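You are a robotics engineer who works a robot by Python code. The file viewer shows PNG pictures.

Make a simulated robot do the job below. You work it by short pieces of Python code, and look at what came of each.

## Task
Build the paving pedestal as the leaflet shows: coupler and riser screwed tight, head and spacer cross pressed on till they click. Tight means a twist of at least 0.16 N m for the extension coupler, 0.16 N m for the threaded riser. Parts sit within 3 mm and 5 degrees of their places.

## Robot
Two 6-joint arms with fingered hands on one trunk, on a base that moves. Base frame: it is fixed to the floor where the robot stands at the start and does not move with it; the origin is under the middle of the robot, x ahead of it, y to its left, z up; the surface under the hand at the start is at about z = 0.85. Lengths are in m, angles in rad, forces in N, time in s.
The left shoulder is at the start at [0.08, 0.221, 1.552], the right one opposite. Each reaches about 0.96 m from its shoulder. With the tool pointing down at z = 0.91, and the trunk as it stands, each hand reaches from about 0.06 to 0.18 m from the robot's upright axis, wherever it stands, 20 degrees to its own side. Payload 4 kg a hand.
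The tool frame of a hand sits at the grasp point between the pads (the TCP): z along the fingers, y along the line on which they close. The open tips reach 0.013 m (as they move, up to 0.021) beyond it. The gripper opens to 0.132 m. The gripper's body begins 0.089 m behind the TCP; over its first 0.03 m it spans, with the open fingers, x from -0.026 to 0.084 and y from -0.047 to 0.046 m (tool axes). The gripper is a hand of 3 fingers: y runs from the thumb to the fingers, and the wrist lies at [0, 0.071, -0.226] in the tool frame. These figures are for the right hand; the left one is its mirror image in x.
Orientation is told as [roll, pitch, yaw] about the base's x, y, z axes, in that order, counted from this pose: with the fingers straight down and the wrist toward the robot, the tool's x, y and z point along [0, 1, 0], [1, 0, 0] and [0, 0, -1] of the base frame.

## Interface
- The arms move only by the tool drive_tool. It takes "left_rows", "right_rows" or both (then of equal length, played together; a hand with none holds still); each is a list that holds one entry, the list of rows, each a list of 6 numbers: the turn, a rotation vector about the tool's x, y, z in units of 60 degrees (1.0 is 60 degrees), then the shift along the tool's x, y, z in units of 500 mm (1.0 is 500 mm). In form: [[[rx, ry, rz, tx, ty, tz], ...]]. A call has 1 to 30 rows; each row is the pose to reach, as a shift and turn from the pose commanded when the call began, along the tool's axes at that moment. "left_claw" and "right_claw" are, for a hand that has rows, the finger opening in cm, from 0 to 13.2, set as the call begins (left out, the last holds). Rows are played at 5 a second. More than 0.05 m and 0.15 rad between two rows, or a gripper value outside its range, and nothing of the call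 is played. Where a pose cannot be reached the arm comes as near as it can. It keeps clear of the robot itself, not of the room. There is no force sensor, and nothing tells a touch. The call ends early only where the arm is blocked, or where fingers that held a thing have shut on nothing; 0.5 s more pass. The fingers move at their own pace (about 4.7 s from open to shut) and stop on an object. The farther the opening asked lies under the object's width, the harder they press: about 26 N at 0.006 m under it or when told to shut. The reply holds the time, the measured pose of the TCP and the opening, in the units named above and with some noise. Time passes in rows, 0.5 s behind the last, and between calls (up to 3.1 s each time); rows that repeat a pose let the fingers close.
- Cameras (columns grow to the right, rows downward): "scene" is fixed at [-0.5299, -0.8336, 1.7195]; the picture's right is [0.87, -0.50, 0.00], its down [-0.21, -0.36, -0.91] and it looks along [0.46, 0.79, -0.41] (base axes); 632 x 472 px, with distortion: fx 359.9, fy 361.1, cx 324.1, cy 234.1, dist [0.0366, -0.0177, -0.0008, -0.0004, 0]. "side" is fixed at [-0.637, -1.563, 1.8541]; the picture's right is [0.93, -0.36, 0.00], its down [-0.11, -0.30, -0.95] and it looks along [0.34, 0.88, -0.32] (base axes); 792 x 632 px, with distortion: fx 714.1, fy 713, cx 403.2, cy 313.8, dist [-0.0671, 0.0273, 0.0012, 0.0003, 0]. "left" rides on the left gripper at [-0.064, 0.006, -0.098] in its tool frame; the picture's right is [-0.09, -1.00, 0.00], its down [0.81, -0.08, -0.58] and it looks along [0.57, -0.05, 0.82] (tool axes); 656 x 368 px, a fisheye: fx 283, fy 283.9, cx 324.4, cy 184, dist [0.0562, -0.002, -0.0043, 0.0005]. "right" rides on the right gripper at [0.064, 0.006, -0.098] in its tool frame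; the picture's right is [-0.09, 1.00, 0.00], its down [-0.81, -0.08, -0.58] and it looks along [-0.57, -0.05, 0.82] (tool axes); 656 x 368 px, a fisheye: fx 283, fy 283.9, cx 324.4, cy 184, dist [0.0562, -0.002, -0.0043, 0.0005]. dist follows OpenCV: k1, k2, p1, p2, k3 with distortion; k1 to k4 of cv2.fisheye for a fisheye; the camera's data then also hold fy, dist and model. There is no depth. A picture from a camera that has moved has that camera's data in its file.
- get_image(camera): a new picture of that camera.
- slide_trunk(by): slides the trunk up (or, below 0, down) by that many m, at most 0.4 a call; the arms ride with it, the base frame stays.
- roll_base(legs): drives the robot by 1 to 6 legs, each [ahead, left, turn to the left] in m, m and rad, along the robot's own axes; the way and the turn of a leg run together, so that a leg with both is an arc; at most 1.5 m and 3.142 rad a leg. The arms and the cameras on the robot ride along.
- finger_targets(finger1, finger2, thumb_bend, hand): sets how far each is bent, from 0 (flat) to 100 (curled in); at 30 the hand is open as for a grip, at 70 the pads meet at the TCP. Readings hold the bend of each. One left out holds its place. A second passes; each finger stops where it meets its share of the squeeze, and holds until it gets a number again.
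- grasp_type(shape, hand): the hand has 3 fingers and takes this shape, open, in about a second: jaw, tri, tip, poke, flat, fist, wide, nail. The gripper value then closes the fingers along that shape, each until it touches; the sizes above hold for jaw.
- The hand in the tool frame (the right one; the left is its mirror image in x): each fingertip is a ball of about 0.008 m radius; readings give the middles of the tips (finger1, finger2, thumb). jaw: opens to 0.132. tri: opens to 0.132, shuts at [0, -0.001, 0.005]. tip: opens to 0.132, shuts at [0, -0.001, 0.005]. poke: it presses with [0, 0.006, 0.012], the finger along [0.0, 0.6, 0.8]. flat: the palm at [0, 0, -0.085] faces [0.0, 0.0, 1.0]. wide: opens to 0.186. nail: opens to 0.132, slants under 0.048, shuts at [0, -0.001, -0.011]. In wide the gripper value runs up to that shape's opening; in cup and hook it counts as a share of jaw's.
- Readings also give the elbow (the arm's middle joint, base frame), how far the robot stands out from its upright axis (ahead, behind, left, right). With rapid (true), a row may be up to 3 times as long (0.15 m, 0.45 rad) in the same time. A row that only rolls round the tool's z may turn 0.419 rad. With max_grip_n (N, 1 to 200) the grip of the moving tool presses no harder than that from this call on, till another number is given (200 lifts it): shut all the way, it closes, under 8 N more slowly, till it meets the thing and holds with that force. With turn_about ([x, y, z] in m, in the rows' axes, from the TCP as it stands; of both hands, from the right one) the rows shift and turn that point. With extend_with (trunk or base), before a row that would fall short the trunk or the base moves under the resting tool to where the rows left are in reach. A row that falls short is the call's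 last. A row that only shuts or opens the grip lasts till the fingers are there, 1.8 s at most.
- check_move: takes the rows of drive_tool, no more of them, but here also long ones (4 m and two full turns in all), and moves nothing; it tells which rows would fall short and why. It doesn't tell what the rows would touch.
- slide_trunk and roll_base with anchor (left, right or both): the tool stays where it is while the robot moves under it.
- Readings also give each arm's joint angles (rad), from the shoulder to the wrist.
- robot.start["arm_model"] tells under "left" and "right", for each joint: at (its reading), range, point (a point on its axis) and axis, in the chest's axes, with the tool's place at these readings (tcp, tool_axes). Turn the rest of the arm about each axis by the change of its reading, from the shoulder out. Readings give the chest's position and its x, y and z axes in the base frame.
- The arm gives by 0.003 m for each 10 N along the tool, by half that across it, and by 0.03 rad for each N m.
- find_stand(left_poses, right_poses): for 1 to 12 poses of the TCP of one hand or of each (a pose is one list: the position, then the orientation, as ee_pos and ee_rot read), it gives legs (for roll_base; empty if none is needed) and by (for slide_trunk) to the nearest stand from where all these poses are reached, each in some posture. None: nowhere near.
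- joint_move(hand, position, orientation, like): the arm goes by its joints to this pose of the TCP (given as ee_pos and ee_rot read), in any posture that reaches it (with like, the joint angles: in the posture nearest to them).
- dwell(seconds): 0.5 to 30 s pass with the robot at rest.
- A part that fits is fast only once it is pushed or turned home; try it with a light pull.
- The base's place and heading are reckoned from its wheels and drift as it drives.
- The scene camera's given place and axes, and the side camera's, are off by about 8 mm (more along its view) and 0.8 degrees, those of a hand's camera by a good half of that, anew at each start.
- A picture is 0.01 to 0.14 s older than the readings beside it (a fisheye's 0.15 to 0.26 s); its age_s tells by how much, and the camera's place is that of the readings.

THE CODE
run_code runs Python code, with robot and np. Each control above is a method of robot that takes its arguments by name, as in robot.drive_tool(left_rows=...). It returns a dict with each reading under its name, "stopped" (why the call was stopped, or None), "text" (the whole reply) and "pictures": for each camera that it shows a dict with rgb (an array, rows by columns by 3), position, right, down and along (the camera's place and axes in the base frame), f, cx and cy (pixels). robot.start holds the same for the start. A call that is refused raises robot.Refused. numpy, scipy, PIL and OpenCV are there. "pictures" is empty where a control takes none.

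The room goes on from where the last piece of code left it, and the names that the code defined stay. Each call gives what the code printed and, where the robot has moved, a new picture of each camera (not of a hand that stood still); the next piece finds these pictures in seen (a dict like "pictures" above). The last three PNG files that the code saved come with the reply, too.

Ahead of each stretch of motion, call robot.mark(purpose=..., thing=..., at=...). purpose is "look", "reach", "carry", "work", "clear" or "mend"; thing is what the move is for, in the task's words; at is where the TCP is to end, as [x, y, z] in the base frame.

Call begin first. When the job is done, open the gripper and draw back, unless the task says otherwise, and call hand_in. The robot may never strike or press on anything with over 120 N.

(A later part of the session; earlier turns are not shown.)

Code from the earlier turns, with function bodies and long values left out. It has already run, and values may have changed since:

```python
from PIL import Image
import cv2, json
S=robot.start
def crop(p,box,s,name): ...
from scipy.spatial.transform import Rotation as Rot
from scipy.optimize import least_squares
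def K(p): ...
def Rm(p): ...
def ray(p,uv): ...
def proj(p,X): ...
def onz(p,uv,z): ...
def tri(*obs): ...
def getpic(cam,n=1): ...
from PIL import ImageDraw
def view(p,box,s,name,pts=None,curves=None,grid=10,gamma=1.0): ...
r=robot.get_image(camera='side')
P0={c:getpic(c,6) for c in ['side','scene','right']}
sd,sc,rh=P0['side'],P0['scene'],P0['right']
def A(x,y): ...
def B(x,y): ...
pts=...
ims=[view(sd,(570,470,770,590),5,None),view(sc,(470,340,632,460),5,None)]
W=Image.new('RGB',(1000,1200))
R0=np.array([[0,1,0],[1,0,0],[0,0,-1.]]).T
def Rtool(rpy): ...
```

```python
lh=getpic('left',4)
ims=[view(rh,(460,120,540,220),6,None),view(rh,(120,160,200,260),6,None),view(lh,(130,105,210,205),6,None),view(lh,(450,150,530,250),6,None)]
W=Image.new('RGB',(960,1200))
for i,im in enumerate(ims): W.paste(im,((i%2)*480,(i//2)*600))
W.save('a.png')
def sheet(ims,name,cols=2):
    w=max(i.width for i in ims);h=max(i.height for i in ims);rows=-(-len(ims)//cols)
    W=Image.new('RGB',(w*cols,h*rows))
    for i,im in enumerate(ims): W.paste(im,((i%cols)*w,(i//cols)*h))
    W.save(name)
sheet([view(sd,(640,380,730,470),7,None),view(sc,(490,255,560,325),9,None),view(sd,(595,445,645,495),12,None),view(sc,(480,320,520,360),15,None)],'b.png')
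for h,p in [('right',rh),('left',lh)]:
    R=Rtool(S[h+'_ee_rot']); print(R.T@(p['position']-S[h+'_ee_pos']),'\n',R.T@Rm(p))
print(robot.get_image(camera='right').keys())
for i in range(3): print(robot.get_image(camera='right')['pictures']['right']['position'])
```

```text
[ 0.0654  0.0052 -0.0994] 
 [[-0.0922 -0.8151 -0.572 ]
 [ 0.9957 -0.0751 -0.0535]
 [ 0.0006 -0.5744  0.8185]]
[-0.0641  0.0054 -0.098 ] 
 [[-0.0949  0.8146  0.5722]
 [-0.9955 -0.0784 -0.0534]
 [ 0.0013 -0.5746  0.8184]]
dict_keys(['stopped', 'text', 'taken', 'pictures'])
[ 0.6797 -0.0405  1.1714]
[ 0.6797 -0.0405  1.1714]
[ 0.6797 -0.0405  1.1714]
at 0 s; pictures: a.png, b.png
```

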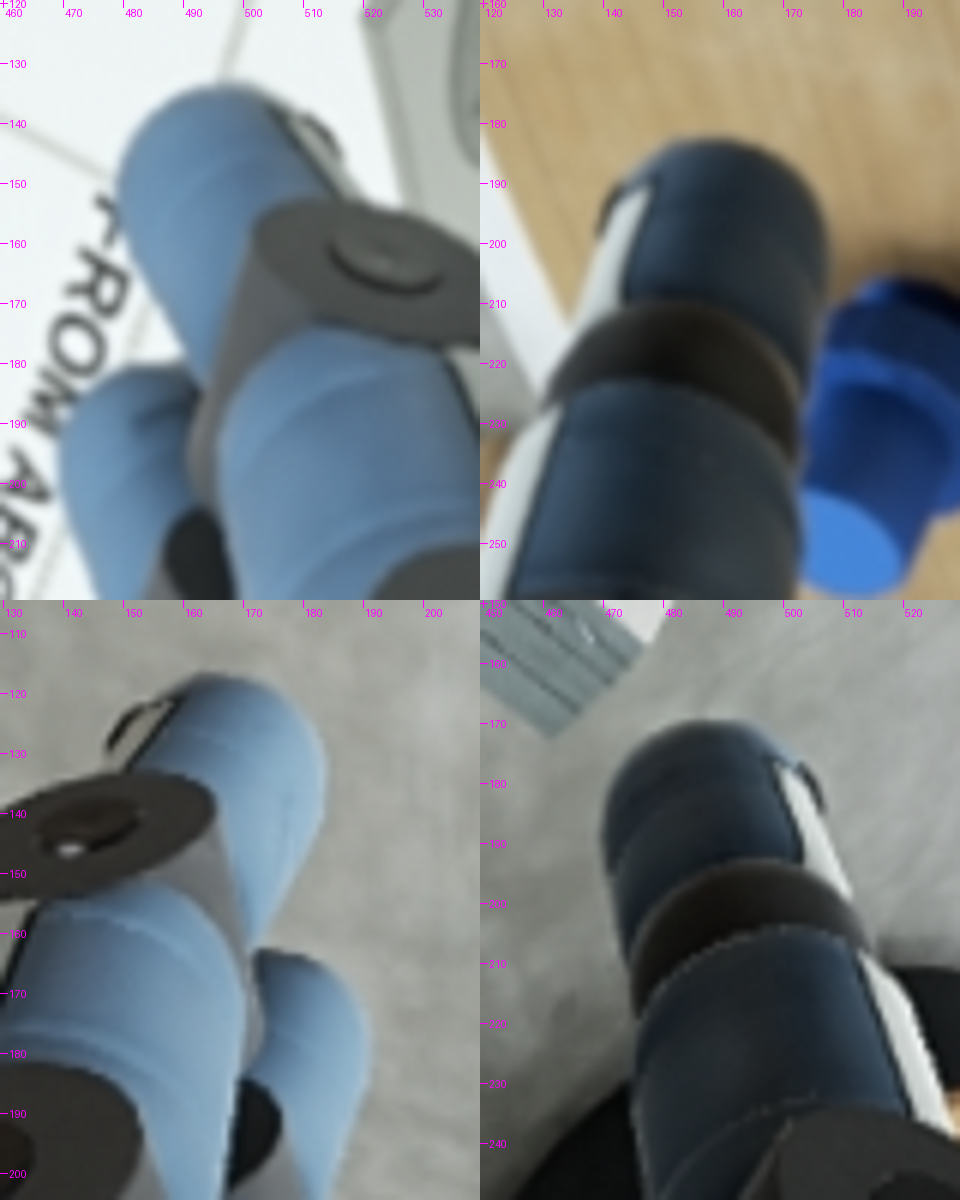

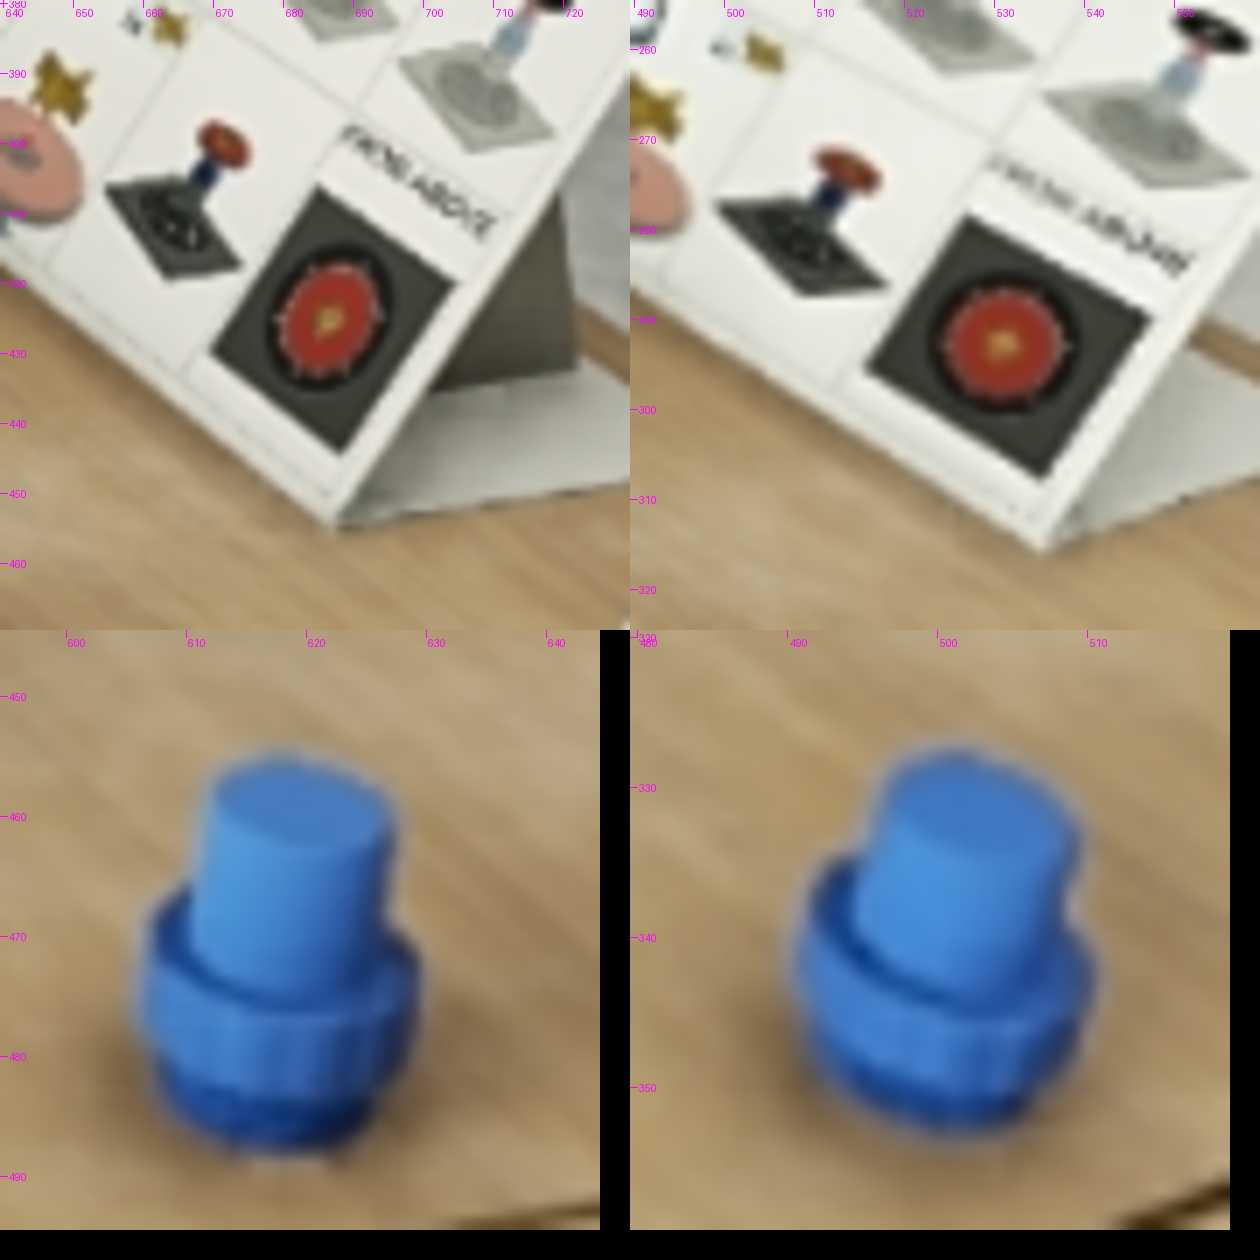

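```python
CAL={c:np.zeros(6) for c in ['side','scene','right','left']}
def cor(p,cam,x=None):
    x=CAL[cam] if x is None else x
    R=Rm(p); q=dict(p); q['position']=p['position']+R@x[:3]; R2=R@Rot.from_rotvec(x[3:]).as_matrix()
    q['right'],q['down'],q['along']=R2.T; return q
def toolcam(h):
    s=1 if h=='right' else -1
    q=dict(rh); q['position']=np.array([0.064*s,0.006,-0.098])
    q['right']=np.array([-0.0935,0.9956*s,0.0]); q['down']=np.array([-0.8149*s,-0.0767,-0.5745]); q['along']=np.array([-0.5721*s,-0.0535,0.8184]); return q
PIC={'sd':('side',sd),'sc':('scene',sc),'r0':('right',rh),'rt':('right',toolcam('right')),'lt':('left',toolcam('left'))}
OBS=[] # (pic,pointname,uv,sigma)
KNOWN={} # name:(xyz,sig)
def ob(pic,name,uv,s=.5): OBS.append((pic,name,np.array(uv,float),s))
def V(x0,y0,s,ox=0,oy=0): return lambda x,y:(x0+(x-ox)/s-.5,y0+(y-oy)/s-.5)
for k,(a,b) in pts.items(): ob('sd',k,a); ob('sc',k,b)
a=V(60,0,6); ob('r0','cross',a(341,533)); ob('r0','slab_nl',a(219,41),1)
a=V(130,170,6); ob('r0','riser',a(299,485),1); ob('r0','orange',a(547,787))
a=V(340,0,4.5); ob('r0','q1',a(256,504));ob('r0','q2',a(531,652));ob('r0','q3',a(426,995));ob('r0','q4',a(207,817));ob('r0','qc',a(345,749));ob('r0','leaf_br',a(149,820),1);ob('r0','f1',a(408,81));ob('r0','f2',a(376,522));ob('r0','l2',a(93,1151),1)
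a=V(640,380,7); ob('sd','q1',a(318,185));ob('sd','q2',a(458,283));ob('sd','q3',a(341,457));ob('sd','q4',a(208,352));ob('sd','qc',a(330,319));ob('sd','leaf_br',a(329,526),1);ob('sd','f1',a(103,187));ob('sd','f2',a(245,268))
a=V(490,255,9,630,0); ob('sc','q1',a(967,212));ob('sc','q2',a(1154,319));ob('sc','q3',a(1042,482));ob('sc','q4',a(862,368));ob('sc','qc',a(1004,343));ob('sc','leaf_br',a(1040,552),1);ob('sc','f1',a(712,204));ob('sc','f2',a(892,287))
ob('sd','riser',V(595,445,12,0,630)(302,805)); ob('sc','riser',V(480,320,15,630,630)(978,803))
ob('sd','l2',V(600,310,6)(729,1030),1); ob('sc','l2',V(450,200,6)(741,843),1)
a=V(570,470,5); b=V(470,340,5,0,600)
ob('sd','orange',a(476,263));ob('sc','orange',b(444,846)); ob('sd','seam',a(80,170));ob('sc','seam',b(76,762)); ob('sd','bl2',a(612,357));ob('sc','bl2',b(678,992))
ob('sd','tfl',(452.5,357.5),1.5);ob('sc','tfl',(343.5,246),1.5)
for h in ['left','right']:
    T=np.array(S[h+'_ee_pos'])+np.array(S[h+'_fingertips'])@Rtool(S[h+'_ee_rot']).T
    for i in range(3): KNOWN[h[0]+'tip%d'%i]=(T[i],.001)
    s=1 if h=='right' else -1
    for i,t in enumerate([[.012*s,.0742,.005],[-.012*s,.0742,.005],[0,-.0748,.0037]]): KNOWN[h[0]+'T%d'%i]=(np.array(t),.0005)
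a=V(410,215,8); ob('sd','ltip0',a(416,372),.7);ob('sd','ltip1',a(391,361),.7);ob('sd','ltip2',a(107,391),.7)
a=V(610,330,8,560,0); ob('sd','rtip0',a(998,250),.7);ob('sd','rtip1',a(1040,275),.7);ob('sd','rtip2',a(680,319),.7)
a=V(325,140,8,0,480); ob('sc','ltip0',a(163,790),.7)
a=V(475,215,8,560,480); ob('sc','rtip0',a(863,742),.7);ob('sc','rtip1',a(906,758),.7);ob('sc','rtip2',a(683,821),.7)
ob('rt','rT0',(496.5,150.5),1.5);ob('rt','rT1',(484.5,196),1.5);ob('rt','rT2',(159,200.5),1.5)
ob('lt','lT0',(166.5,134),1.5);ob('lt','lT1',(175.5,178),1.5);ob('lt','lT2',(487.5,187.5),1.5)
TABLE=['seam','tfl']; EXTRA=[]
PT={}; POSEC={}
def BA(verbose=True):
    names=sorted({o[1] for o in OBS}); cams=list(CAL); hp=[k for k in PIC if PIC[k][0] in('right','left') and k not in('rt','lt') and any(o[0]==k for o in OBS)]
    x0=[CAL[c] for c in cams]+[POSEC.get(k,np.zeros(6)) for k in hp]
    for n in names:
        if n in PT: x0.append(PT[n])
        elif n in KNOWN: x0.append(KNOWN[n][0])
        else:
            o=[o for o in OBS if o[1]==n][0]; x0.append(onz(cor(PIC[o[0]][1],PIC[o[0]][0]),o[2],.88)[0])
    x0=np.concatenate(x0+[[.85]]); nb=6*(len(cams)+len(hp))
    by={k:[o for o in OBS if o[0]==k] for k in PIC}; by={k:v for k,v in by.items() if v}
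    def f(x,ret=False):
        C={c:x[6*i:6*i+6] for i,c in enumerate(cams)}; PC={k:x[24+6*i:30+6*i] for i,k in enumerate(hp)}; P={n:x[nb+3*i:nb+3+3*i] for i,n in enumerate(names)}; zt=x[-1]; r=[]; det=[]
        for k,os_ in by.items():
            c,p=PIC[k]; e=proj(cor(p,c,C[c]+PC.get(k,0)),[P[o[1]] for o in os_])-np.array([o[2] for o in os_]); r.append((e/np.array([o[3] for o in os_])[:,None]).ravel())
            if ret: det+=[(k,o[1],ee.round(1)) for o,ee in zip(os_,e) if np.abs(ee).max()>2*o[3]]
        for c in cams:
            s=1 if c in('side','scene') else .55
            r.append(C[c]/(np.array([.006,.006,.01,.01,.01,.01])*s))
        for k in hp: r.append(PC[k]/np.array([.0006]*3+[.0015]*3))
        for n in names:
            if n in KNOWN: r.append((P[n]-KNOWN[n][0])/KNOWN[n][1])
        r.append([(P[n][2]-zt)/.001 for n in TABLE]); r.append([(zt-.85)/.005])
        r.append([(P[n][2]-P['slab_nl'][2])/.0005 for n in['slab_nr','slab_fl','slab_fr']]+[(P[n][2]-zt-.003)/.002 for n in['leaf_bl','leaf_br','l2']])
        for e in EXTRA: r.append(np.ravel(e(P,zt)))
        if ret: return C,PC,P,zt,det
        return np.concatenate(r)
    s=least_squares(f,x0,loss='soft_l1',f_scale=2,x_scale=.01)
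    C,PC,P,zt,det=f(s.x,True); CAL.update(C); PT.update(P); POSEC.update(PC)
    sig=np.sqrt(np.diag(np.linalg.pinv(s.jac.T@s.jac)))
    print('cost',s.cost,'zt',zt,sig[-1]); print(det)
    for i,c in enumerate(cams): print(c,CAL[c],sig[6*i:6*i+6])
    for i,n in enumerate(names):
        if (verbose is True and n not in KNOWN) or (verbose is not True and n in verbose): print(n,P[n],sig[nb+3*i:nb+3+3*i])
BA()
```

```text
cost 594.1172457617475 zt 0.8510704696510591 0.002041141795510576
[('sd', 'q1', array([-23.1,   0. ])), ('sd', 'q2', array([-8.5,  3.8])), ('sd', 'q3', array([33.1, -1. ])), ('sd', 'q4', array([11.1, -2.5])), ('sc', 'q1', array([-16.6,   1.1])), ('sc', 'q2', array([-13. ,   0.1])), ('sc', 'q3', array([25.6, -1.5])), ('sc', 'q4', array([13.5,  0.2])), ('r0', 'q3', array([-1.6, -1. ]))]
side [-0.0013 -0.0006  0.0003 -0.0095  0.0066 -0.0035] [0.0049 0.0047 0.0048 0.0019 0.002  0.0025]
scene [ 0.0007  0.0002  0.002  -0.0067 -0.0053  0.0027] [0.0045 0.0046 0.0044 0.0025 0.0026 0.0031]
right [ 0.0023 -0.0074  0.0073  0.0041 -0.0009  0.0003] [0.001  0.0008 0.0009 0.0048 0.0043 0.0031]
left [-0.004  -0.0007  0.      0.0003 -0.0016 -0.0044] [0.0011 0.0008 0.001  0.0054 0.0054 0.0048]
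base_top [0.5421 0.127  0.9045] [0.0071 0.0087 0.0057]
bl2 [ 0.3884 -0.6291  0.9211] [0.0035 0.0026 0.0031]
coupler_top [0.5004 0.3759 0.9212] [0.0094 0.0142 0.0077]
cross [ 0.4347 -0.0784  0.8787] [0.0015 0.0013 0.0015]
f1 [ 0.7745 -0.051   0.8993] [0.0015 0.0012 0.0021]
f2 [ 0.7691 -0.1436  0.9061] [0.0013 0.0012 0.0017]
head [0.8683 0.2557 0.8823] [0.01   0.0105 0.0064]
l2 [ 0.7071 -0.3988  0.8547] [0.0021 0.0023 0.0021]
leaf_bl [0.7735 0.1649 0.8539] [0.0044 0.0045 0.0027]
leaf_br [ 0.7251 -0.2542  0.8538] [0.0018 0.0019 0.0021]
orange [ 0.4324 -0.5014  0.8725] [0.0023 0.0022 0.0021]
q1 [ 0.7339 -0.1246  0.9417] [0.0011 0.0011 0.0018]
q2 [ 0.8165 -0.1837  0.897 ] [0.0021 0.0017 0.0026]
q3 [ 0.8019 -0.2954  0.893 ] [0.0025 0.0025 0.0023]
q4 [ 0.7298 -0.2105  0.916 ] [0.0013 0.0017 0.0021]
qc [ 0.7646 -0.1986  0.9106] [0.0013 0.0013 0.0016]
red [0.6691 0.4773 0.8744] [0.0114 0.0158 0.0084]
riser [ 0.456  -0.2969  0.9219] [0.002  0.0019 0.0016]
seam [ 0.3264 -0.3439  0.851 ] [0.0025 0.0026 0.0022]
slab_fl [0.4475 0.2599 0.8603] [0.0027 0.0036 0.0017]
slab_fr [0.667  0.243  0.8602] [0.0032 0.0036 0.0017]
slab_nl [0.4246 0.0221 0.8602] [0.0016 0.0016 0.0017]
slab_nr [0.6437 0.0024 0.8603] [0.0029 0.0028 0.0017]
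tfl [0.4185 0.6153 0.8511] [0.0072 0.0114 0.0023]
at 0 s; pictures: none, as the robot has not moved
```

```python
mp={'q1':'q4','q2':'q1','q3':'q2','q4':'q3'}
OBS[:]=[(o[0],mp[o[1]],o[2],o[3]) if o[0]=='r0' and o[1] in mp else o for o in OBS]
ob('sd','leaf_tr',V(600,310,6)(889,316),.7); ob('sc','leaf_tr',V(450,200,6)(797,285),.7)
BA()
ex=PT['leaf_br']-PT['leaf_bl']; ex/=np.linalg.norm(ex); Q=np.array([PT[k] for k in['q1','q2','q3','q4','qc','f1','f2','leaf_bl','leaf_br','leaf_tr']]); n=np.linalg.svd(Q-Q.mean(0))[2][2]; n*=np.sign(n[2]); ex-=n*(n@ex); ey=np.cross(n,ex); o=PT['leaf_bl']-n*(n@(PT['leaf_bl']-Q.mean(0)))
LEAF=(o,ex,ey)
def rect(p,o,ex,ey,w,h,ppm):
    U,Vv=np.meshgrid(np.arange(int(w*ppm))/ppm,h-np.arange(int(h*ppm))/ppm)
    uv=proj(p,o+U.reshape(-1,1)*ex+Vv.reshape(-1,1)*ey).astype(np.float32)
    return cv2.remap(p['rgb'],uv[:,0].reshape(U.shape),uv[:,1].reshape(U.shape),cv2.INTER_CUBIC)
for nm,p,c in [('a.png',sd,'side'),('b.png',sc,'scene'),('c.png',rh,'right')]:
    Image.fromarray(rect(cor(p,c),*LEAF,.43,.29,2800)).save(nm)
```

```text
cost 11.248344617444369 zt 0.8511754148586791 0.002014851993104068
[]
side [-0.0007  0.     -0.0008 -0.0092  0.0065 -0.003 ] [0.0048 0.0047 0.0047 0.0019 0.0019 0.0024]
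scene [ 0.0012  0.0004  0.0006 -0.0065 -0.0056  0.003 ] [0.0043 0.0045 0.0043 0.0025 0.0025 0.0029]
right [ 0.0015 -0.0078  0.0068  0.0004  0.0022 -0.0001] [0.001  0.0007 0.0008 0.0044 0.0043 0.003 ]
left [-0.004  -0.0007  0.      0.0003 -0.0016 -0.0044] [0.0011 0.0008 0.001  0.0054 0.0054 0.0048]
base_top [0.5426 0.1269 0.9042] [0.0071 0.0087 0.0057]
bl2 [ 0.3882 -0.6301  0.9211] [0.0034 0.0025 0.003 ]
coupler_top [0.5012 0.3765 0.9207] [0.0094 0.0142 0.0076]
cross [ 0.4347 -0.0791  0.8787] [0.0015 0.0012 0.0015]
f1 [ 0.7745 -0.051   0.8988] [0.0014 0.0012 0.0021]
f2 [ 0.7693 -0.144   0.9057] [0.0013 0.0011 0.0017]
head [0.869  0.2558 0.8819] [0.0099 0.0104 0.0064]
l2 [ 0.7074 -0.4     0.8551] [0.0021 0.0023 0.0021]
leaf_bl [0.7735 0.1642 0.8539] [0.0043 0.0045 0.0027]
leaf_br [ 0.7254 -0.2551  0.8539] [0.0018 0.0019 0.0021]
leaf_tr [ 0.8739 -0.2729  1.1148] [0.0076 0.0051 0.0038]
orange [ 0.4321 -0.5028  0.8731] [0.0022 0.0021 0.002 ]
q1 [ 0.791  -0.1565  0.9458] [0.0013 0.0011 0.0016]
q2 [ 0.7805 -0.2467  0.9464] [0.0013 0.0014 0.0014]
q3 [ 0.739  -0.2413  0.8743] [0.0013 0.0014 0.0016]
q4 [ 0.7494 -0.151   0.874 ] [0.0013 0.0012 0.0018]
qc [ 0.7649 -0.1992  0.9103] [0.0013 0.0012 0.0016]
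red [0.67   0.4781 0.8739] [0.0113 0.0158 0.0084]
riser [ 0.4556 -0.298   0.9221] [0.0019 0.0018 0.0016]
seam [ 0.3262 -0.3448  0.8511] [0.0025 0.0025 0.0022]
slab_fl [0.4477 0.2596 0.8602] [0.0027 0.0036 0.0017]
slab_fr [0.6671 0.2425 0.8602] [0.0032 0.0036 0.0017]
slab_nl [0.4246 0.0213 0.8602] [0.0016 0.0016 0.0016]
slab_nr [0.6437 0.0018 0.8602] [0.0029 0.0028 0.0017]
tfl [0.4187 0.6152 0.8512] [0.0072 0.0114 0.0022]
at 0 s; pictures: a.png, b.png, c.png
```

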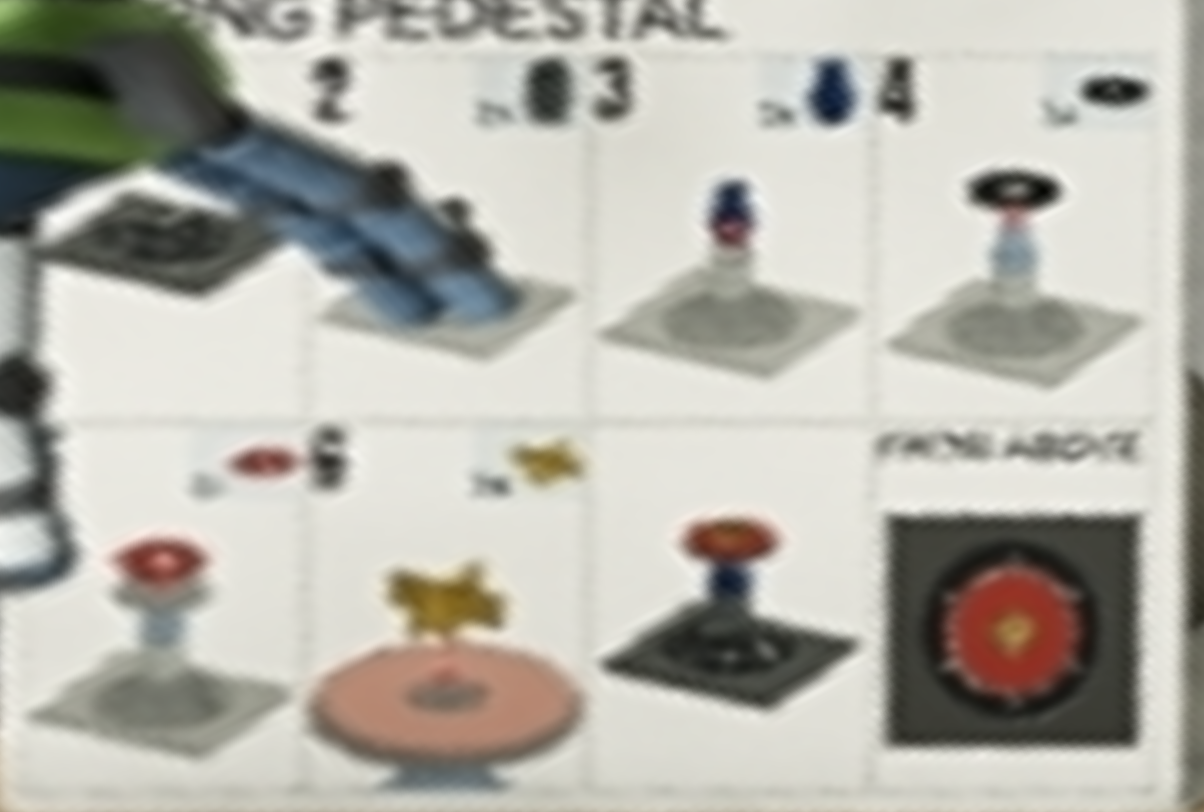

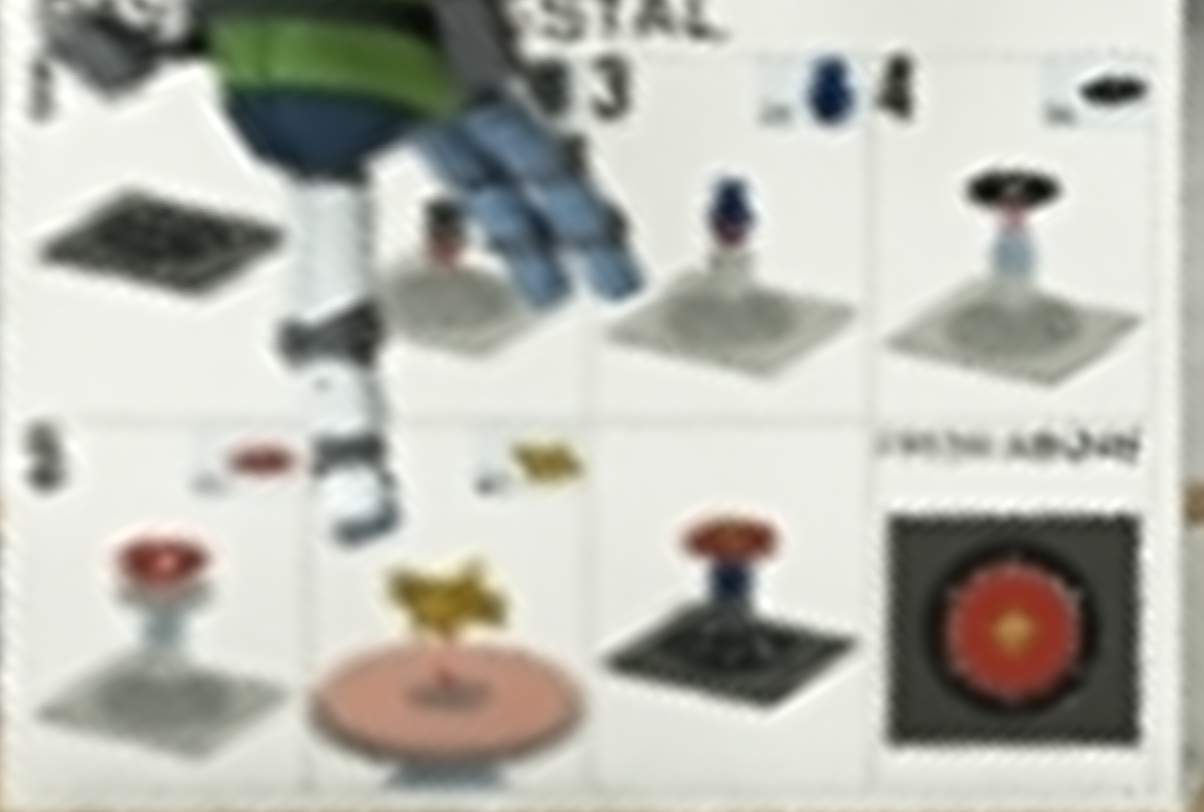

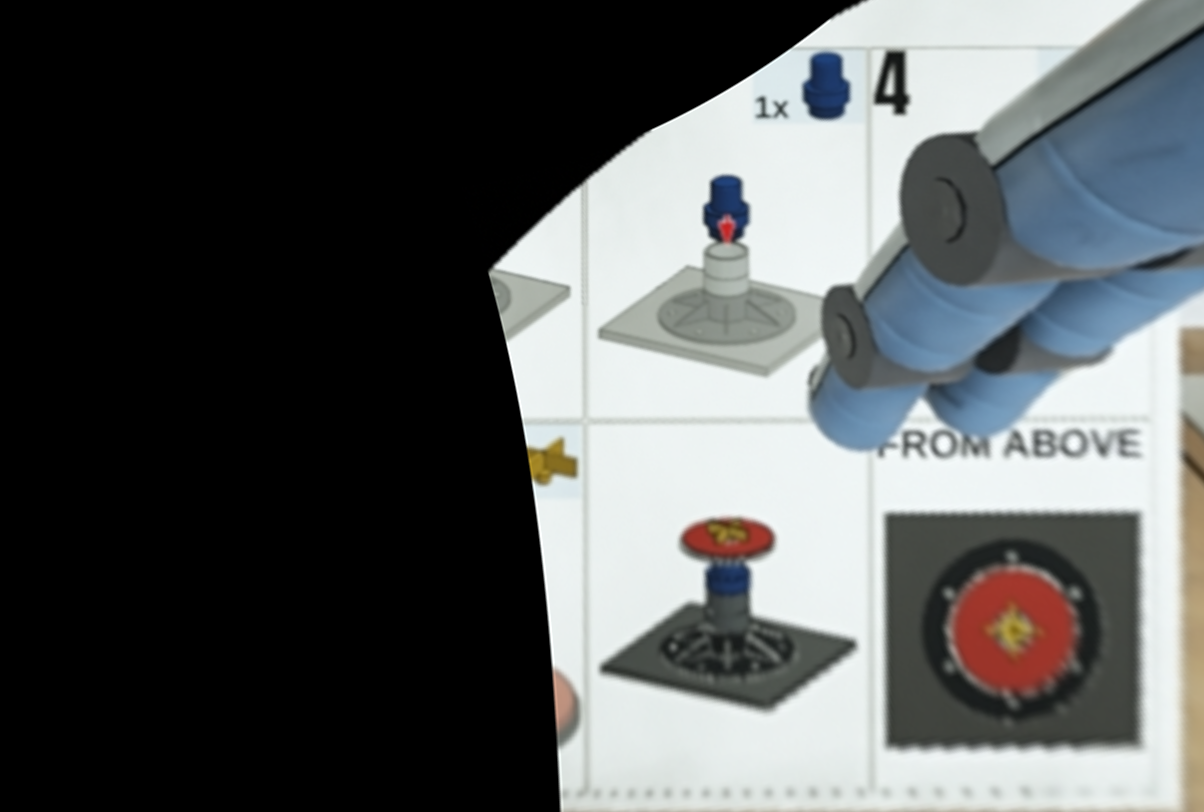

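```python
def circ(c,r,n=48,R=np.eye(3)):
    t=np.linspace(0,2*np.pi,n+1); return np.array(c)+r*np.c_[np.cos(t),np.sin(t),0*t]@R.T
sdc,scc=cor(sd,'side'),cor(sc,'scene')
def at(name,z): 
    a,b=pts[name]; return onz(sdc,a,z)[0],onz(scc,b,z)[0]
print(at('coupler_top',.912),at('base_top',.9),at('head',.88),at('red',.87))
cp=np.mean(at('coupler_top',.912),0); bs=np.mean(at('base_top',.901),0); hd=np.mean(at('head',.88),0); rd=np.mean(at('red',.872),0); rs=PT['riser']
Z=lambda p,z:np.array([p[0],p[1],z])
C=[circ(cp,.027),circ(Z(cp,.862),.027),circ(Z(cp,.85),.022),circ(bs,.027),circ(Z(bs,.863),.085),circ(hd,.057),circ(rd,.055),circ(rs,.019),circ(Z(rs,.886),.028),circ(Z(rs,.866),.028),circ(Z(rs,.851),.022)]
view(sd,(485,340,645,460),8,'a.png',curves=[proj(sdc,c) for c in C]); view(sc,(370,228,480,328),11,'b.png',curves=[proj(scc,c) for c in C])
sheet([view(sd,(595,445,645,495),12,None,curves=[proj(sdc,c) for c in C]),view(sc,(480,320,520,360),15,None,curves=[proj(scc,c) for c in C]),view(rh,(155,195,225,265),9,None,curves=[proj(cor(rh,'right'),c) for c in C[-4:]])],'c.png')
AM=S['arm_model']
def fk(h,q):
    m=AM[h]; R=np.eye(3); t=np.zeros(3); ax=[];ps=[]
    for i in range(7):
        a=np.array(m['axis'][i]); p=np.array(m['point'][i]); ps.append(R@p+t)
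        if i==2: ax.append(np.zeros(3)); continue
        a=a/np.linalg.norm(a); ax.append(R@a); Ri=Rot.from_rotvec(a*(q[i]-m['at'][i])).as_matrix(); t=t+R@(p-Ri@p); R=R@Ri
    return R@np.array(m['tcp'])+t, R@np.array(m['tool_axes']).T, np.array(ps), np.array(ax)
def ik(h,p,R,q0,it=40):
    q=np.array(q0,float); lo,hi=np.array(AM[h]['range']).T
    for k in range(it):
        pp,RR,ps,ax=fk(h,q); e=np.r_[p-pp,.3*Rot.from_matrix(R@RR.T).as_rotvec()]
        if np.linalg.norm(e)<1e-4: break
        J=np.r_[np.cross(ax,pp-ps).T,.3*ax.T]; dq=J.T@np.linalg.solve(J@J.T+1e-4*np.eye(6),e); dq*=min(1,.4/np.abs(dq).max()); q=np.clip(q+dq,lo,hi)
    return q,np.linalg.norm(e)
```

```text
(array([0.5121, 0.3949, 0.912 ]), array([0.5119, 0.3893, 0.912 ])) (array([0.5478, 0.1344, 0.9   ]), array([0.5481, 0.1319, 0.9   ])) (array([0.8704, 0.2579, 0.88  ]), array([0.8755, 0.2605, 0.88  ])) (array([0.6756, 0.4866, 0.87  ]), array([0.6748, 0.4835, 0.87  ]))
at 0 s; pictures: a.png, b.png, c.png
```

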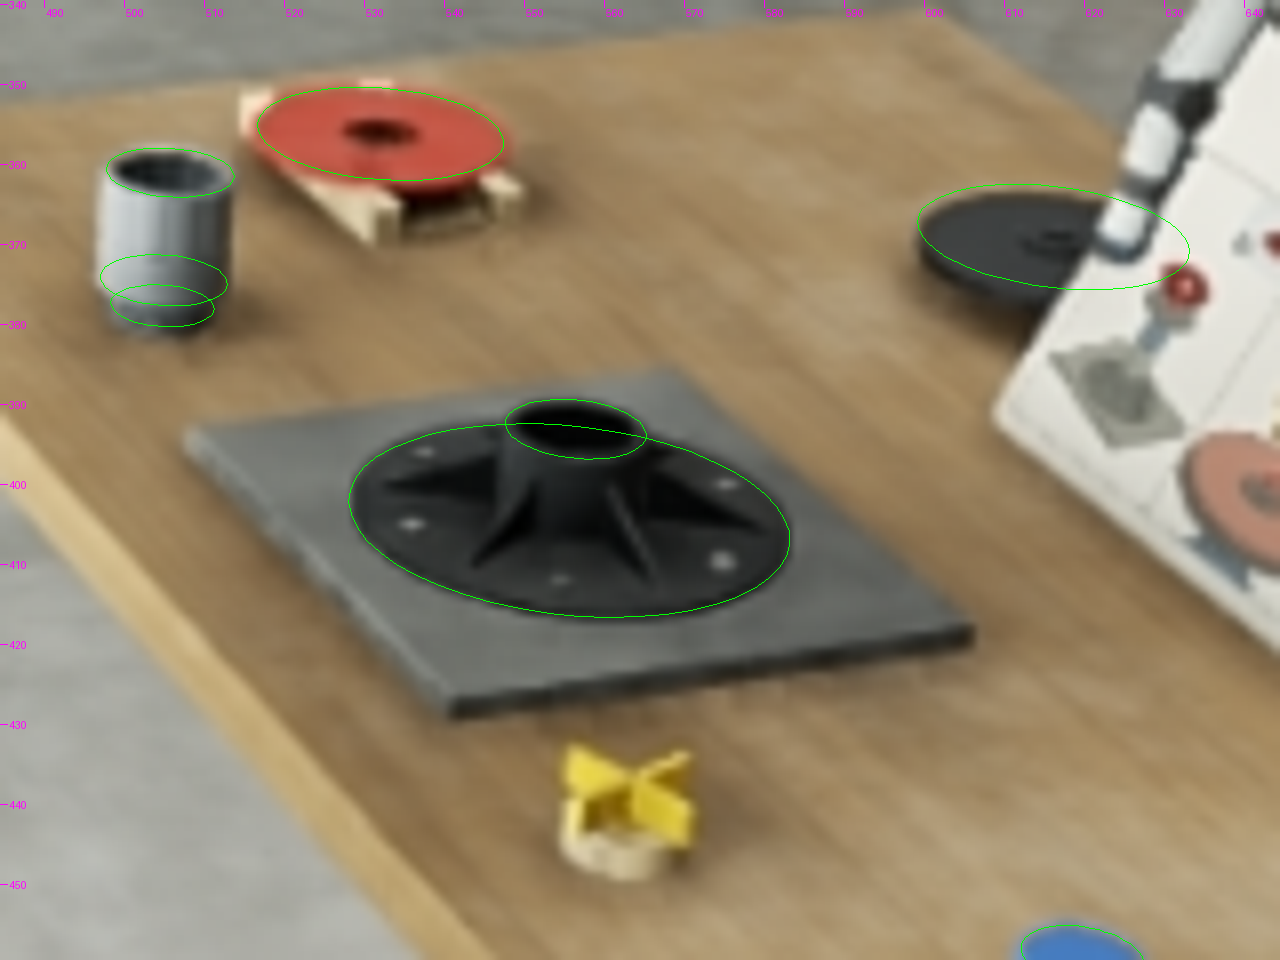

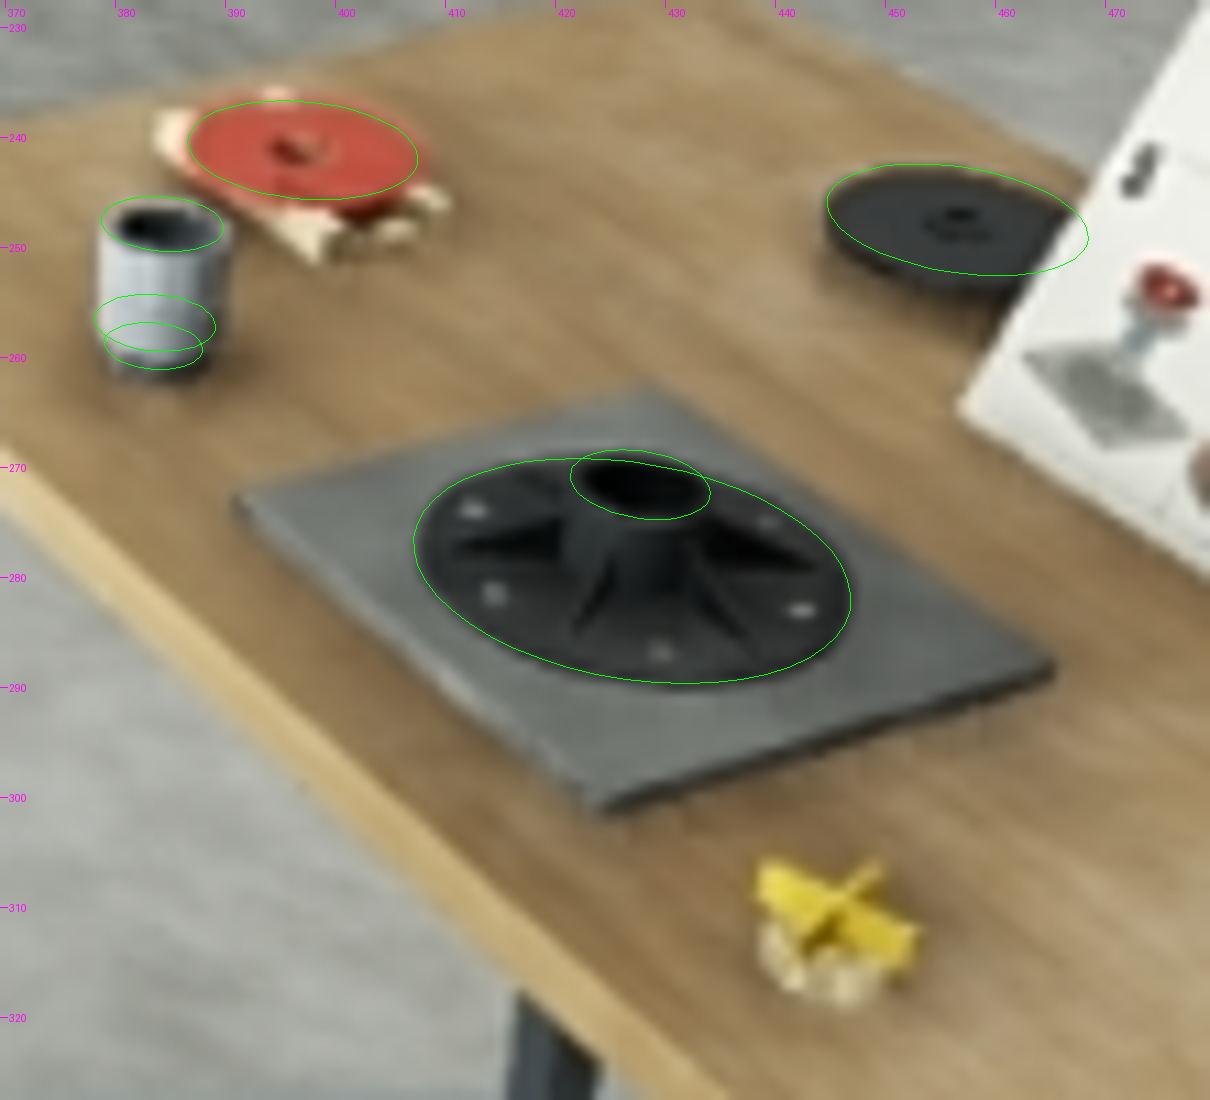

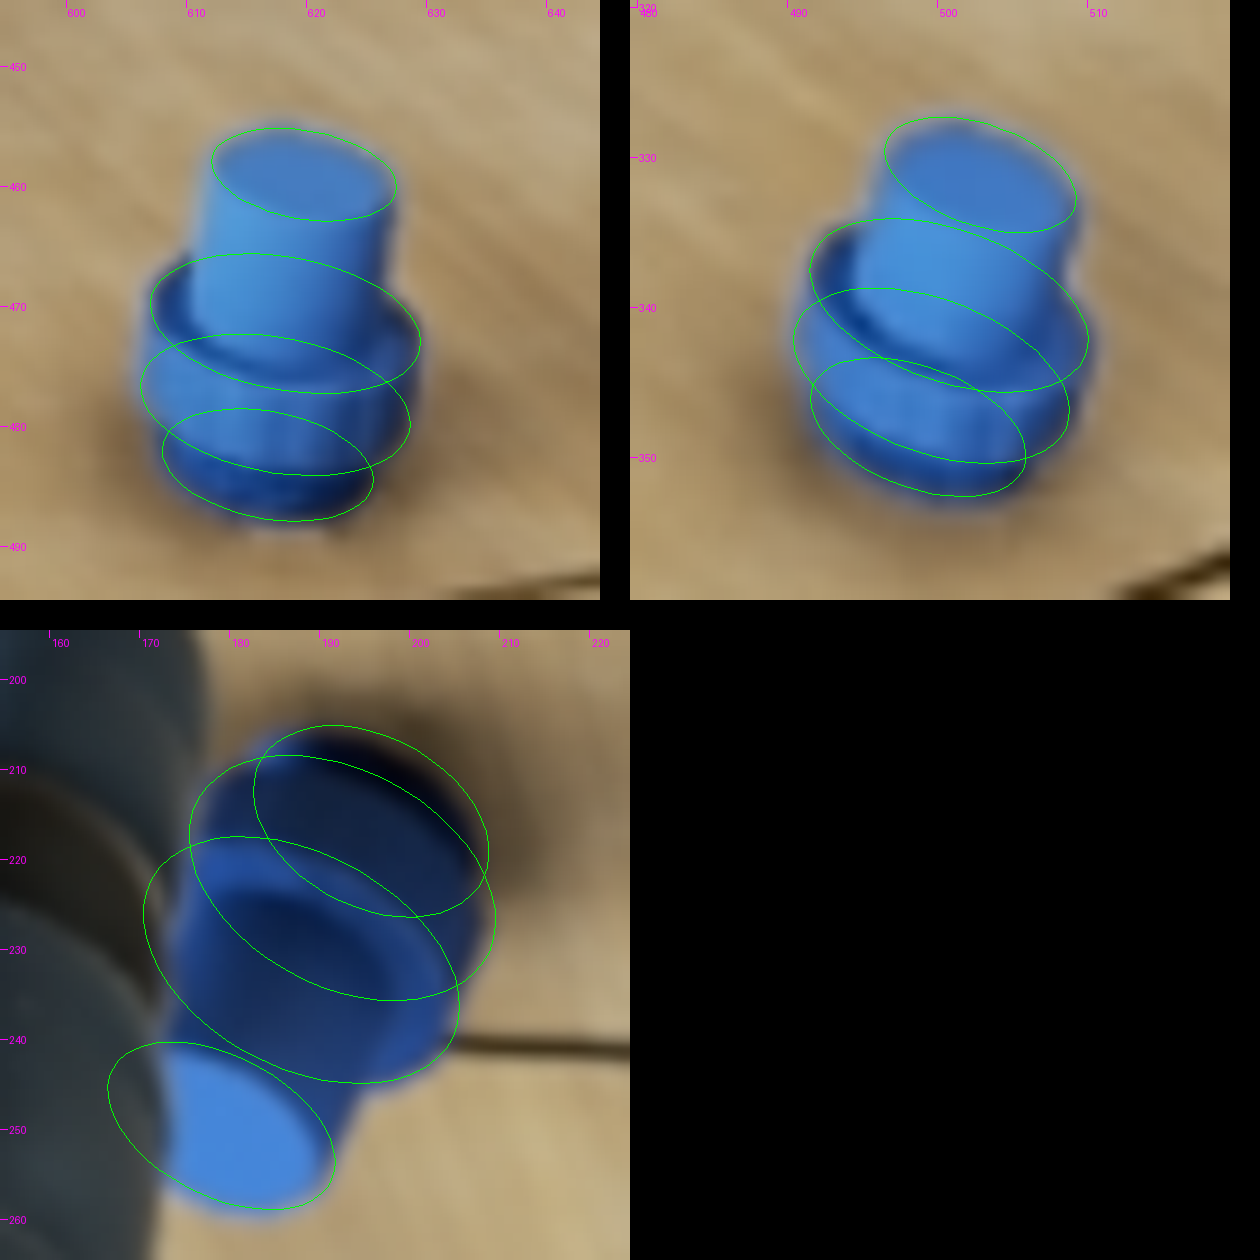

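```python
ch0=np.array(S['chest position']); 
def RY(y): return Rtool([0,0,np.radians(y)])
def sweep(h,p,chest,q0,y0=0,step=10,show=False):
    out={}
    for sgn in(1,-1):
        q=np.array(q0)
        for y in range(y0,y0+sgn*370,sgn*step):
            q2,e=ik(h,np.array(p)-chest,RY(y),q)
            if e>1e-3: break
            q=q2; out[y]=q
    return out
qn={'left':np.array([0,1,0,.8,0,-1.5,0]),'right':np.array([0,1,0,.8,0,-1.5,0])}
for h in ['left','right']:
    print(h,fk(h,[0,0,0,0,0,0,0])[2])
locs={'left':{'coup':(.503,.378,.9),'base':(.547,.132,.935),'top':(.547,.132,1.06),'head':(.872,.258,.88),'red':(.673,.482,.875)},'right':{'riser':(.456,-.298,.885),'base':(.547,.132,.97),'top':(.547,.132,1.06),'cross':(.435,-.079,.88)}}
def anyrange(h,p,chest):
    res=[]
    for y0 in [0,60,-60,120,-120,180]:
        if any(a<=y0+k<=b for a,b in res for k in(-360,0,360)): continue
        q0=qn[h].copy(); q0[6]=np.radians(y0)*(1 if h=='left' else -1)
        o=sweep(h,p,chest,q0,y0,15)
        if o: res.append((min(o),max(o)))
    return res
for dx,dz in [(0,0),(0,-.15),(0,-.3),(.12,-.1),(.12,-.2),(.12,-.3),(.2,-.1),(.2,-.2)]:
    chest=ch0+[dx,0,dz]; print(dx,dz)
    for h in locs: print('  ',h,{k:anyrange(h,p,chest) for k,p in locs[h].items()})
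```

```text
left [[ 0.0741  0.2176  0.1005]
 [ 0.0745  0.2178 -0.0032]
 [ 0.0749  0.218  -0.1157]
 [ 0.1138  0.2186 -0.378 ]
 [ 0.0763  0.2188 -0.4876]
 [ 0.0772  0.2192 -0.7202]
 [ 0.0774  0.2194 -0.7902]]
right [[ 0.0741 -0.2241  0.0996]
 [ 0.0745 -0.2239 -0.004 ]
 [ 0.0749 -0.2237 -0.1165]
 [ 0.1138 -0.2231 -0.3788]
 [ 0.0762 -0.2229 -0.4884]
 [ 0.077  -0.2224 -0.721 ]
 [ 0.0773 -0.2223 -0.7909]]
0 0
   left {'coup': [(60, 195), (-150, -15)], 'base': [(45, 150), (-180, -60)], 'top': [(75, 150), (-180, -105)], 'head': [], 'red': []}
   right {'riser': [(45, 150), (-180, -60)], 'base': [(-135, -30), (105, 210)], 'top': [(-135, -30), (105, 210)], 'cross': [(-150, -30), (75, 195)]}
0 -0.15
   left {'coup': [(105, 180), (-150, -75)], 'base': [(90, 150), (-180, -105)], 'top': [(105, 150)], 'head': [], 'red': [(120, 195), (-150, -75)]}
   right {'riser': [(75, 150), (-180, -105)], 'base': [(-135, -45), (120, 195)], 'top': [(-120, -60), (135, 195)], 'cross': [(120, 195), (-150, -75)]}
0 -0.3
   left {'coup': [(-135, -105), (135, 180)], 'base': [(120, 150)], 'top': [], 'head': [], 'red': [(-135, -45), (105, 195)]}
   right {'riser': [(120, 150)], 'base': [(-120, -75), (150, 195)], 'top': [(-120, -90), (165, 195)], 'cross': [(-135, -105), (150, 180)]}
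0.12 -0.1
   left {'coup': [(-135, -60), (120, 195)], 'base': [(75, 150), (-180, -105)], 'top': [(105, 150)], 'head': [], 'red': [(-135, -15), (75, 195)]}
   right {'riser': [(75, 150), (-180, -105)], 'base': [(-120, -45), (135, 210)], 'top': [(-120, -60), (150, 210)], 'cross': [(-135, -60), (120, 195)]}
0.12 -0.2
   left {'coup': [(-135, -75), (135, 195)], 'base': [(105, 150)], 'top': [], 'head': [(105, 165), (-165, -90)], 'red': [(-135, -60), (105, 195)]}
   right {'riser': [(90, 150), (-180, -120)], 'base': [(-120, -60), (150, 210)], 'top': [(-120, -90), (180, 210)], 'cross': [(-135, -75), (135, 195)]}
0.12 -0.3
   left {'coup': [(-135, -105), (165, 195)], 'base': [], 'top': [], 'head': [(75, 165), (-165, -75)], 'red': [(-135, -75), (135, 195)]}
   right {'riser': [], 'base': [(-120, -90), (180, 210)], 'top': [], 'cross': []}
0.2 -0.1
   left {'coup': [(-135, -60), (120, 210)], 'base': [(75, 150), (-180, -120)], 'top': [(105, 120)], 'head': [(-165, -60), (75, 165)], 'red': [(-135, -30), (105, 195)]}
   right {'riser': [(60, 150), (-195, -105)], 'base': [(-105, -45), (150, 225)], 'top': [(-105, -60), (165, 210)], 'cross': [(-120, -45), (135, 210)]}
0.2 -0.2
   left {'coup': [(-135, -75), (150, 195)], 'base': [(105, 150)], 'top': [], 'head': [(75, 165), (-165, -75)], 'red': [(-135, -60), (120, 195)]}
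   right {'riser': [(90, 120)], 'base': [(-105, -60), (165, 210)], 'top': [], 'cross': [(-120, -60), (150, 210)]}
at 0 s; pictures: none, as the robot has not moved
```

```python
def negrange(h,p,chest):
    for y0 in [-120,-140,-100,-160,-80]:
        q0=qn[h].copy(); q0[6]=np.radians(y0)*(1 if h=='left' else -1)
        o=sweep(h,p,chest,q0,y0,5)
        if o: return (min(o),max(o))
for dx,dy,dz in [(0,0,0),(0,0,.03),(.08,0,.03),(.08,.1,.03),(.12,0,.03),(.12,.1,.03),(.12,.1,-.2),(.12,0,-.2),(.16,0,0.03),(.16,0,-.12),(.16,.1,-.12),(.16,.1,0.03),(.2,.1,-.08),(.2,.2,-.08),(.25,.2,0),(.25,.1,0)]:
    chest=ch0+[dx,dy,dz]; print(dx,dy,dz,[(h,{k:negrange(h,p,chest) for k,p in locs[h].items()}) for h in locs])
view(sd,(300,440,660,632),3.4,'a.png',grid=20); view(sc,(260,330,560,472),4,'b.png',grid=20)
```

```text
0 0 0 [('left', {'coup': (-150, -15), 'base': (-185, -60), 'top': (-180, -95), 'head': None, 'red': None}), ('right', {'riser': (-185, -55), 'base': (-135, -20), 'top': (-135, -25), 'cross': (-150, -20)})]
0 0 0.03 [('left', {'coup': (-155, 195), 'base': (-185, -35), 'top': (-180, -90), 'head': None, 'red': None}), ('right', {'riser': (-185, -35), 'base': (-135, -40), 'top': (-135, -10), 'cross': (-150, 10)})]
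0.08 0 0.03 [('left', {'coup': (-150, -10), 'base': (-185, -65), 'top': (-185, -100), 'head': None, 'red': (-145, -100)}), ('right', {'riser': (-190, -50), 'base': (-130, 215), 'top': (-130, -30), 'cross': (-145, -5)})]
0.08 0.1 0.03 [('left', {'coup': (-165, -30), 'base': (-200, -70), 'top': (-195, -110), 'head': None, 'red': (-155, -80)}), ('right', {'riser': (-205, -65), 'base': (-140, -20), 'top': (-140, -45), 'cross': (-165, -30)})]
0.12 0 0.03 [('left', {'coup': (-145, -15), 'base': (-185, -70), 'top': (-185, -100), 'head': None, 'red': (-145, -70)}), ('right', {'riser': (-190, -55), 'base': (-125, 0), 'top': (-125, -30), 'cross': (-145, -5)})]
0.12 0.1 0.03 [('left', {'coup': (-165, -35), 'base': (-200, -80), 'top': (-200, -115), 'head': None, 'red': (-155, -45)}), ('right', {'riser': (-210, -70), 'base': (-135, -25), 'top': (-135, -45), 'cross': (-165, -25)})]
0.12 0.1 -0.2 [('left', {'coup': (-160, -95), 'base': (-200, -135), 'top': None, 'head': (-175, -100), 'red': (-150, -65)}), ('right', {'riser': (-205, -135), 'base': (-130, -75), 'top': (-130, -105), 'cross': (-160, -90)})]
0.12 0 -0.2 [('left', {'coup': (-145, -75), 'base': (-185, -125), 'top': None, 'head': (-170, -90), 'red': (-140, -50)}), ('right', {'riser': (-190, -120), 'base': (-125, -60), 'top': (-120, -80), 'cross': (-140, -70)})]
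0.16 0 0.03 [('left', {'coup': (-145, -15), 'base': (-190, -75), 'top': (-190, -105), 'head': None, 'red': (-140, -40)}), ('right', {'riser': (-195, -60), 'base': (-125, -5), 'top': (-120, -30), 'cross': (-140, 0)})]
0.16 0 -0.12 [('left', {'coup': (-140, -55), 'base': (-190, -110), 'top': (-185, -140), 'head': (-170, -85), 'red': (-140, -35)}), ('right', {'riser': (-195, -105), 'base': (-120, -40), 'top': (-120, -60), 'cross': (-135, -50)})]
0.16 0.1 -0.12 [('left', {'coup': (-160, -75), 'base': (-205, -125), 'top': (-200, -155), 'head': (-180, -95), 'red': (-150, -50)}), ('right', {'riser': (-210, -125), 'base': (-130, -60), 'top': (-130, -80), 'cross': (-160, -75)})]
0.16 0.1 0.03 [('left', {'coup': (-160, -35), 'base': (-205, -85), 'top': (-205, -120), 'head': None, 'red': (-155, 195)}), ('right', {'riser': (-215, -80), 'base': (-135, -25), 'top': (-130, -45), 'cross': (-165, -25)})]
0.2 0.1 -0.08 [('left', {'coup': (-160, -65), 'base': (-205, -120), 'top': (-205, -150), 'head': (-180, -80), 'red': (-150, -45)}), ('right', {'riser': (-220, -120), 'base': (-125, -45), 'top': (-125, -65), 'cross': (-160, -60)})]
0.2 0.2 -0.08 [('left', {'coup': (-185, -90), 'base': (-220, -130), 'top': (-215, -155), 'head': (-190, -105), 'red': (-165, -60)}), ('right', {'riser': (-230, -135), 'base': (-140, -65), 'top': (-140, -85), 'cross': (-195, -95)})]
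0.25 0.2 0 [('left', {'coup': (-190, -70), 'base': (-225, -120), 'top': (-225, -145), 'head': (-190, -110), 'red': (-165, -35)}), ('right', {'riser': (-240, -120), 'base': (-140, -40), 'top': (-135, -60), 'cross': (-205, -75)})]
0.25 0.1 0 [('left', {'coup': (-155, -40), 'base': (-215, -110), 'top': (-215, -140), 'head': (-180, -85), 'red': (-150, -15)}), ('right', {'riser': (-230, -110), 'base': (-125, -25), 'top': (-120, -45), 'cross': (-155, -20)})]
at 0 s; pictures: a.png, b.png
```

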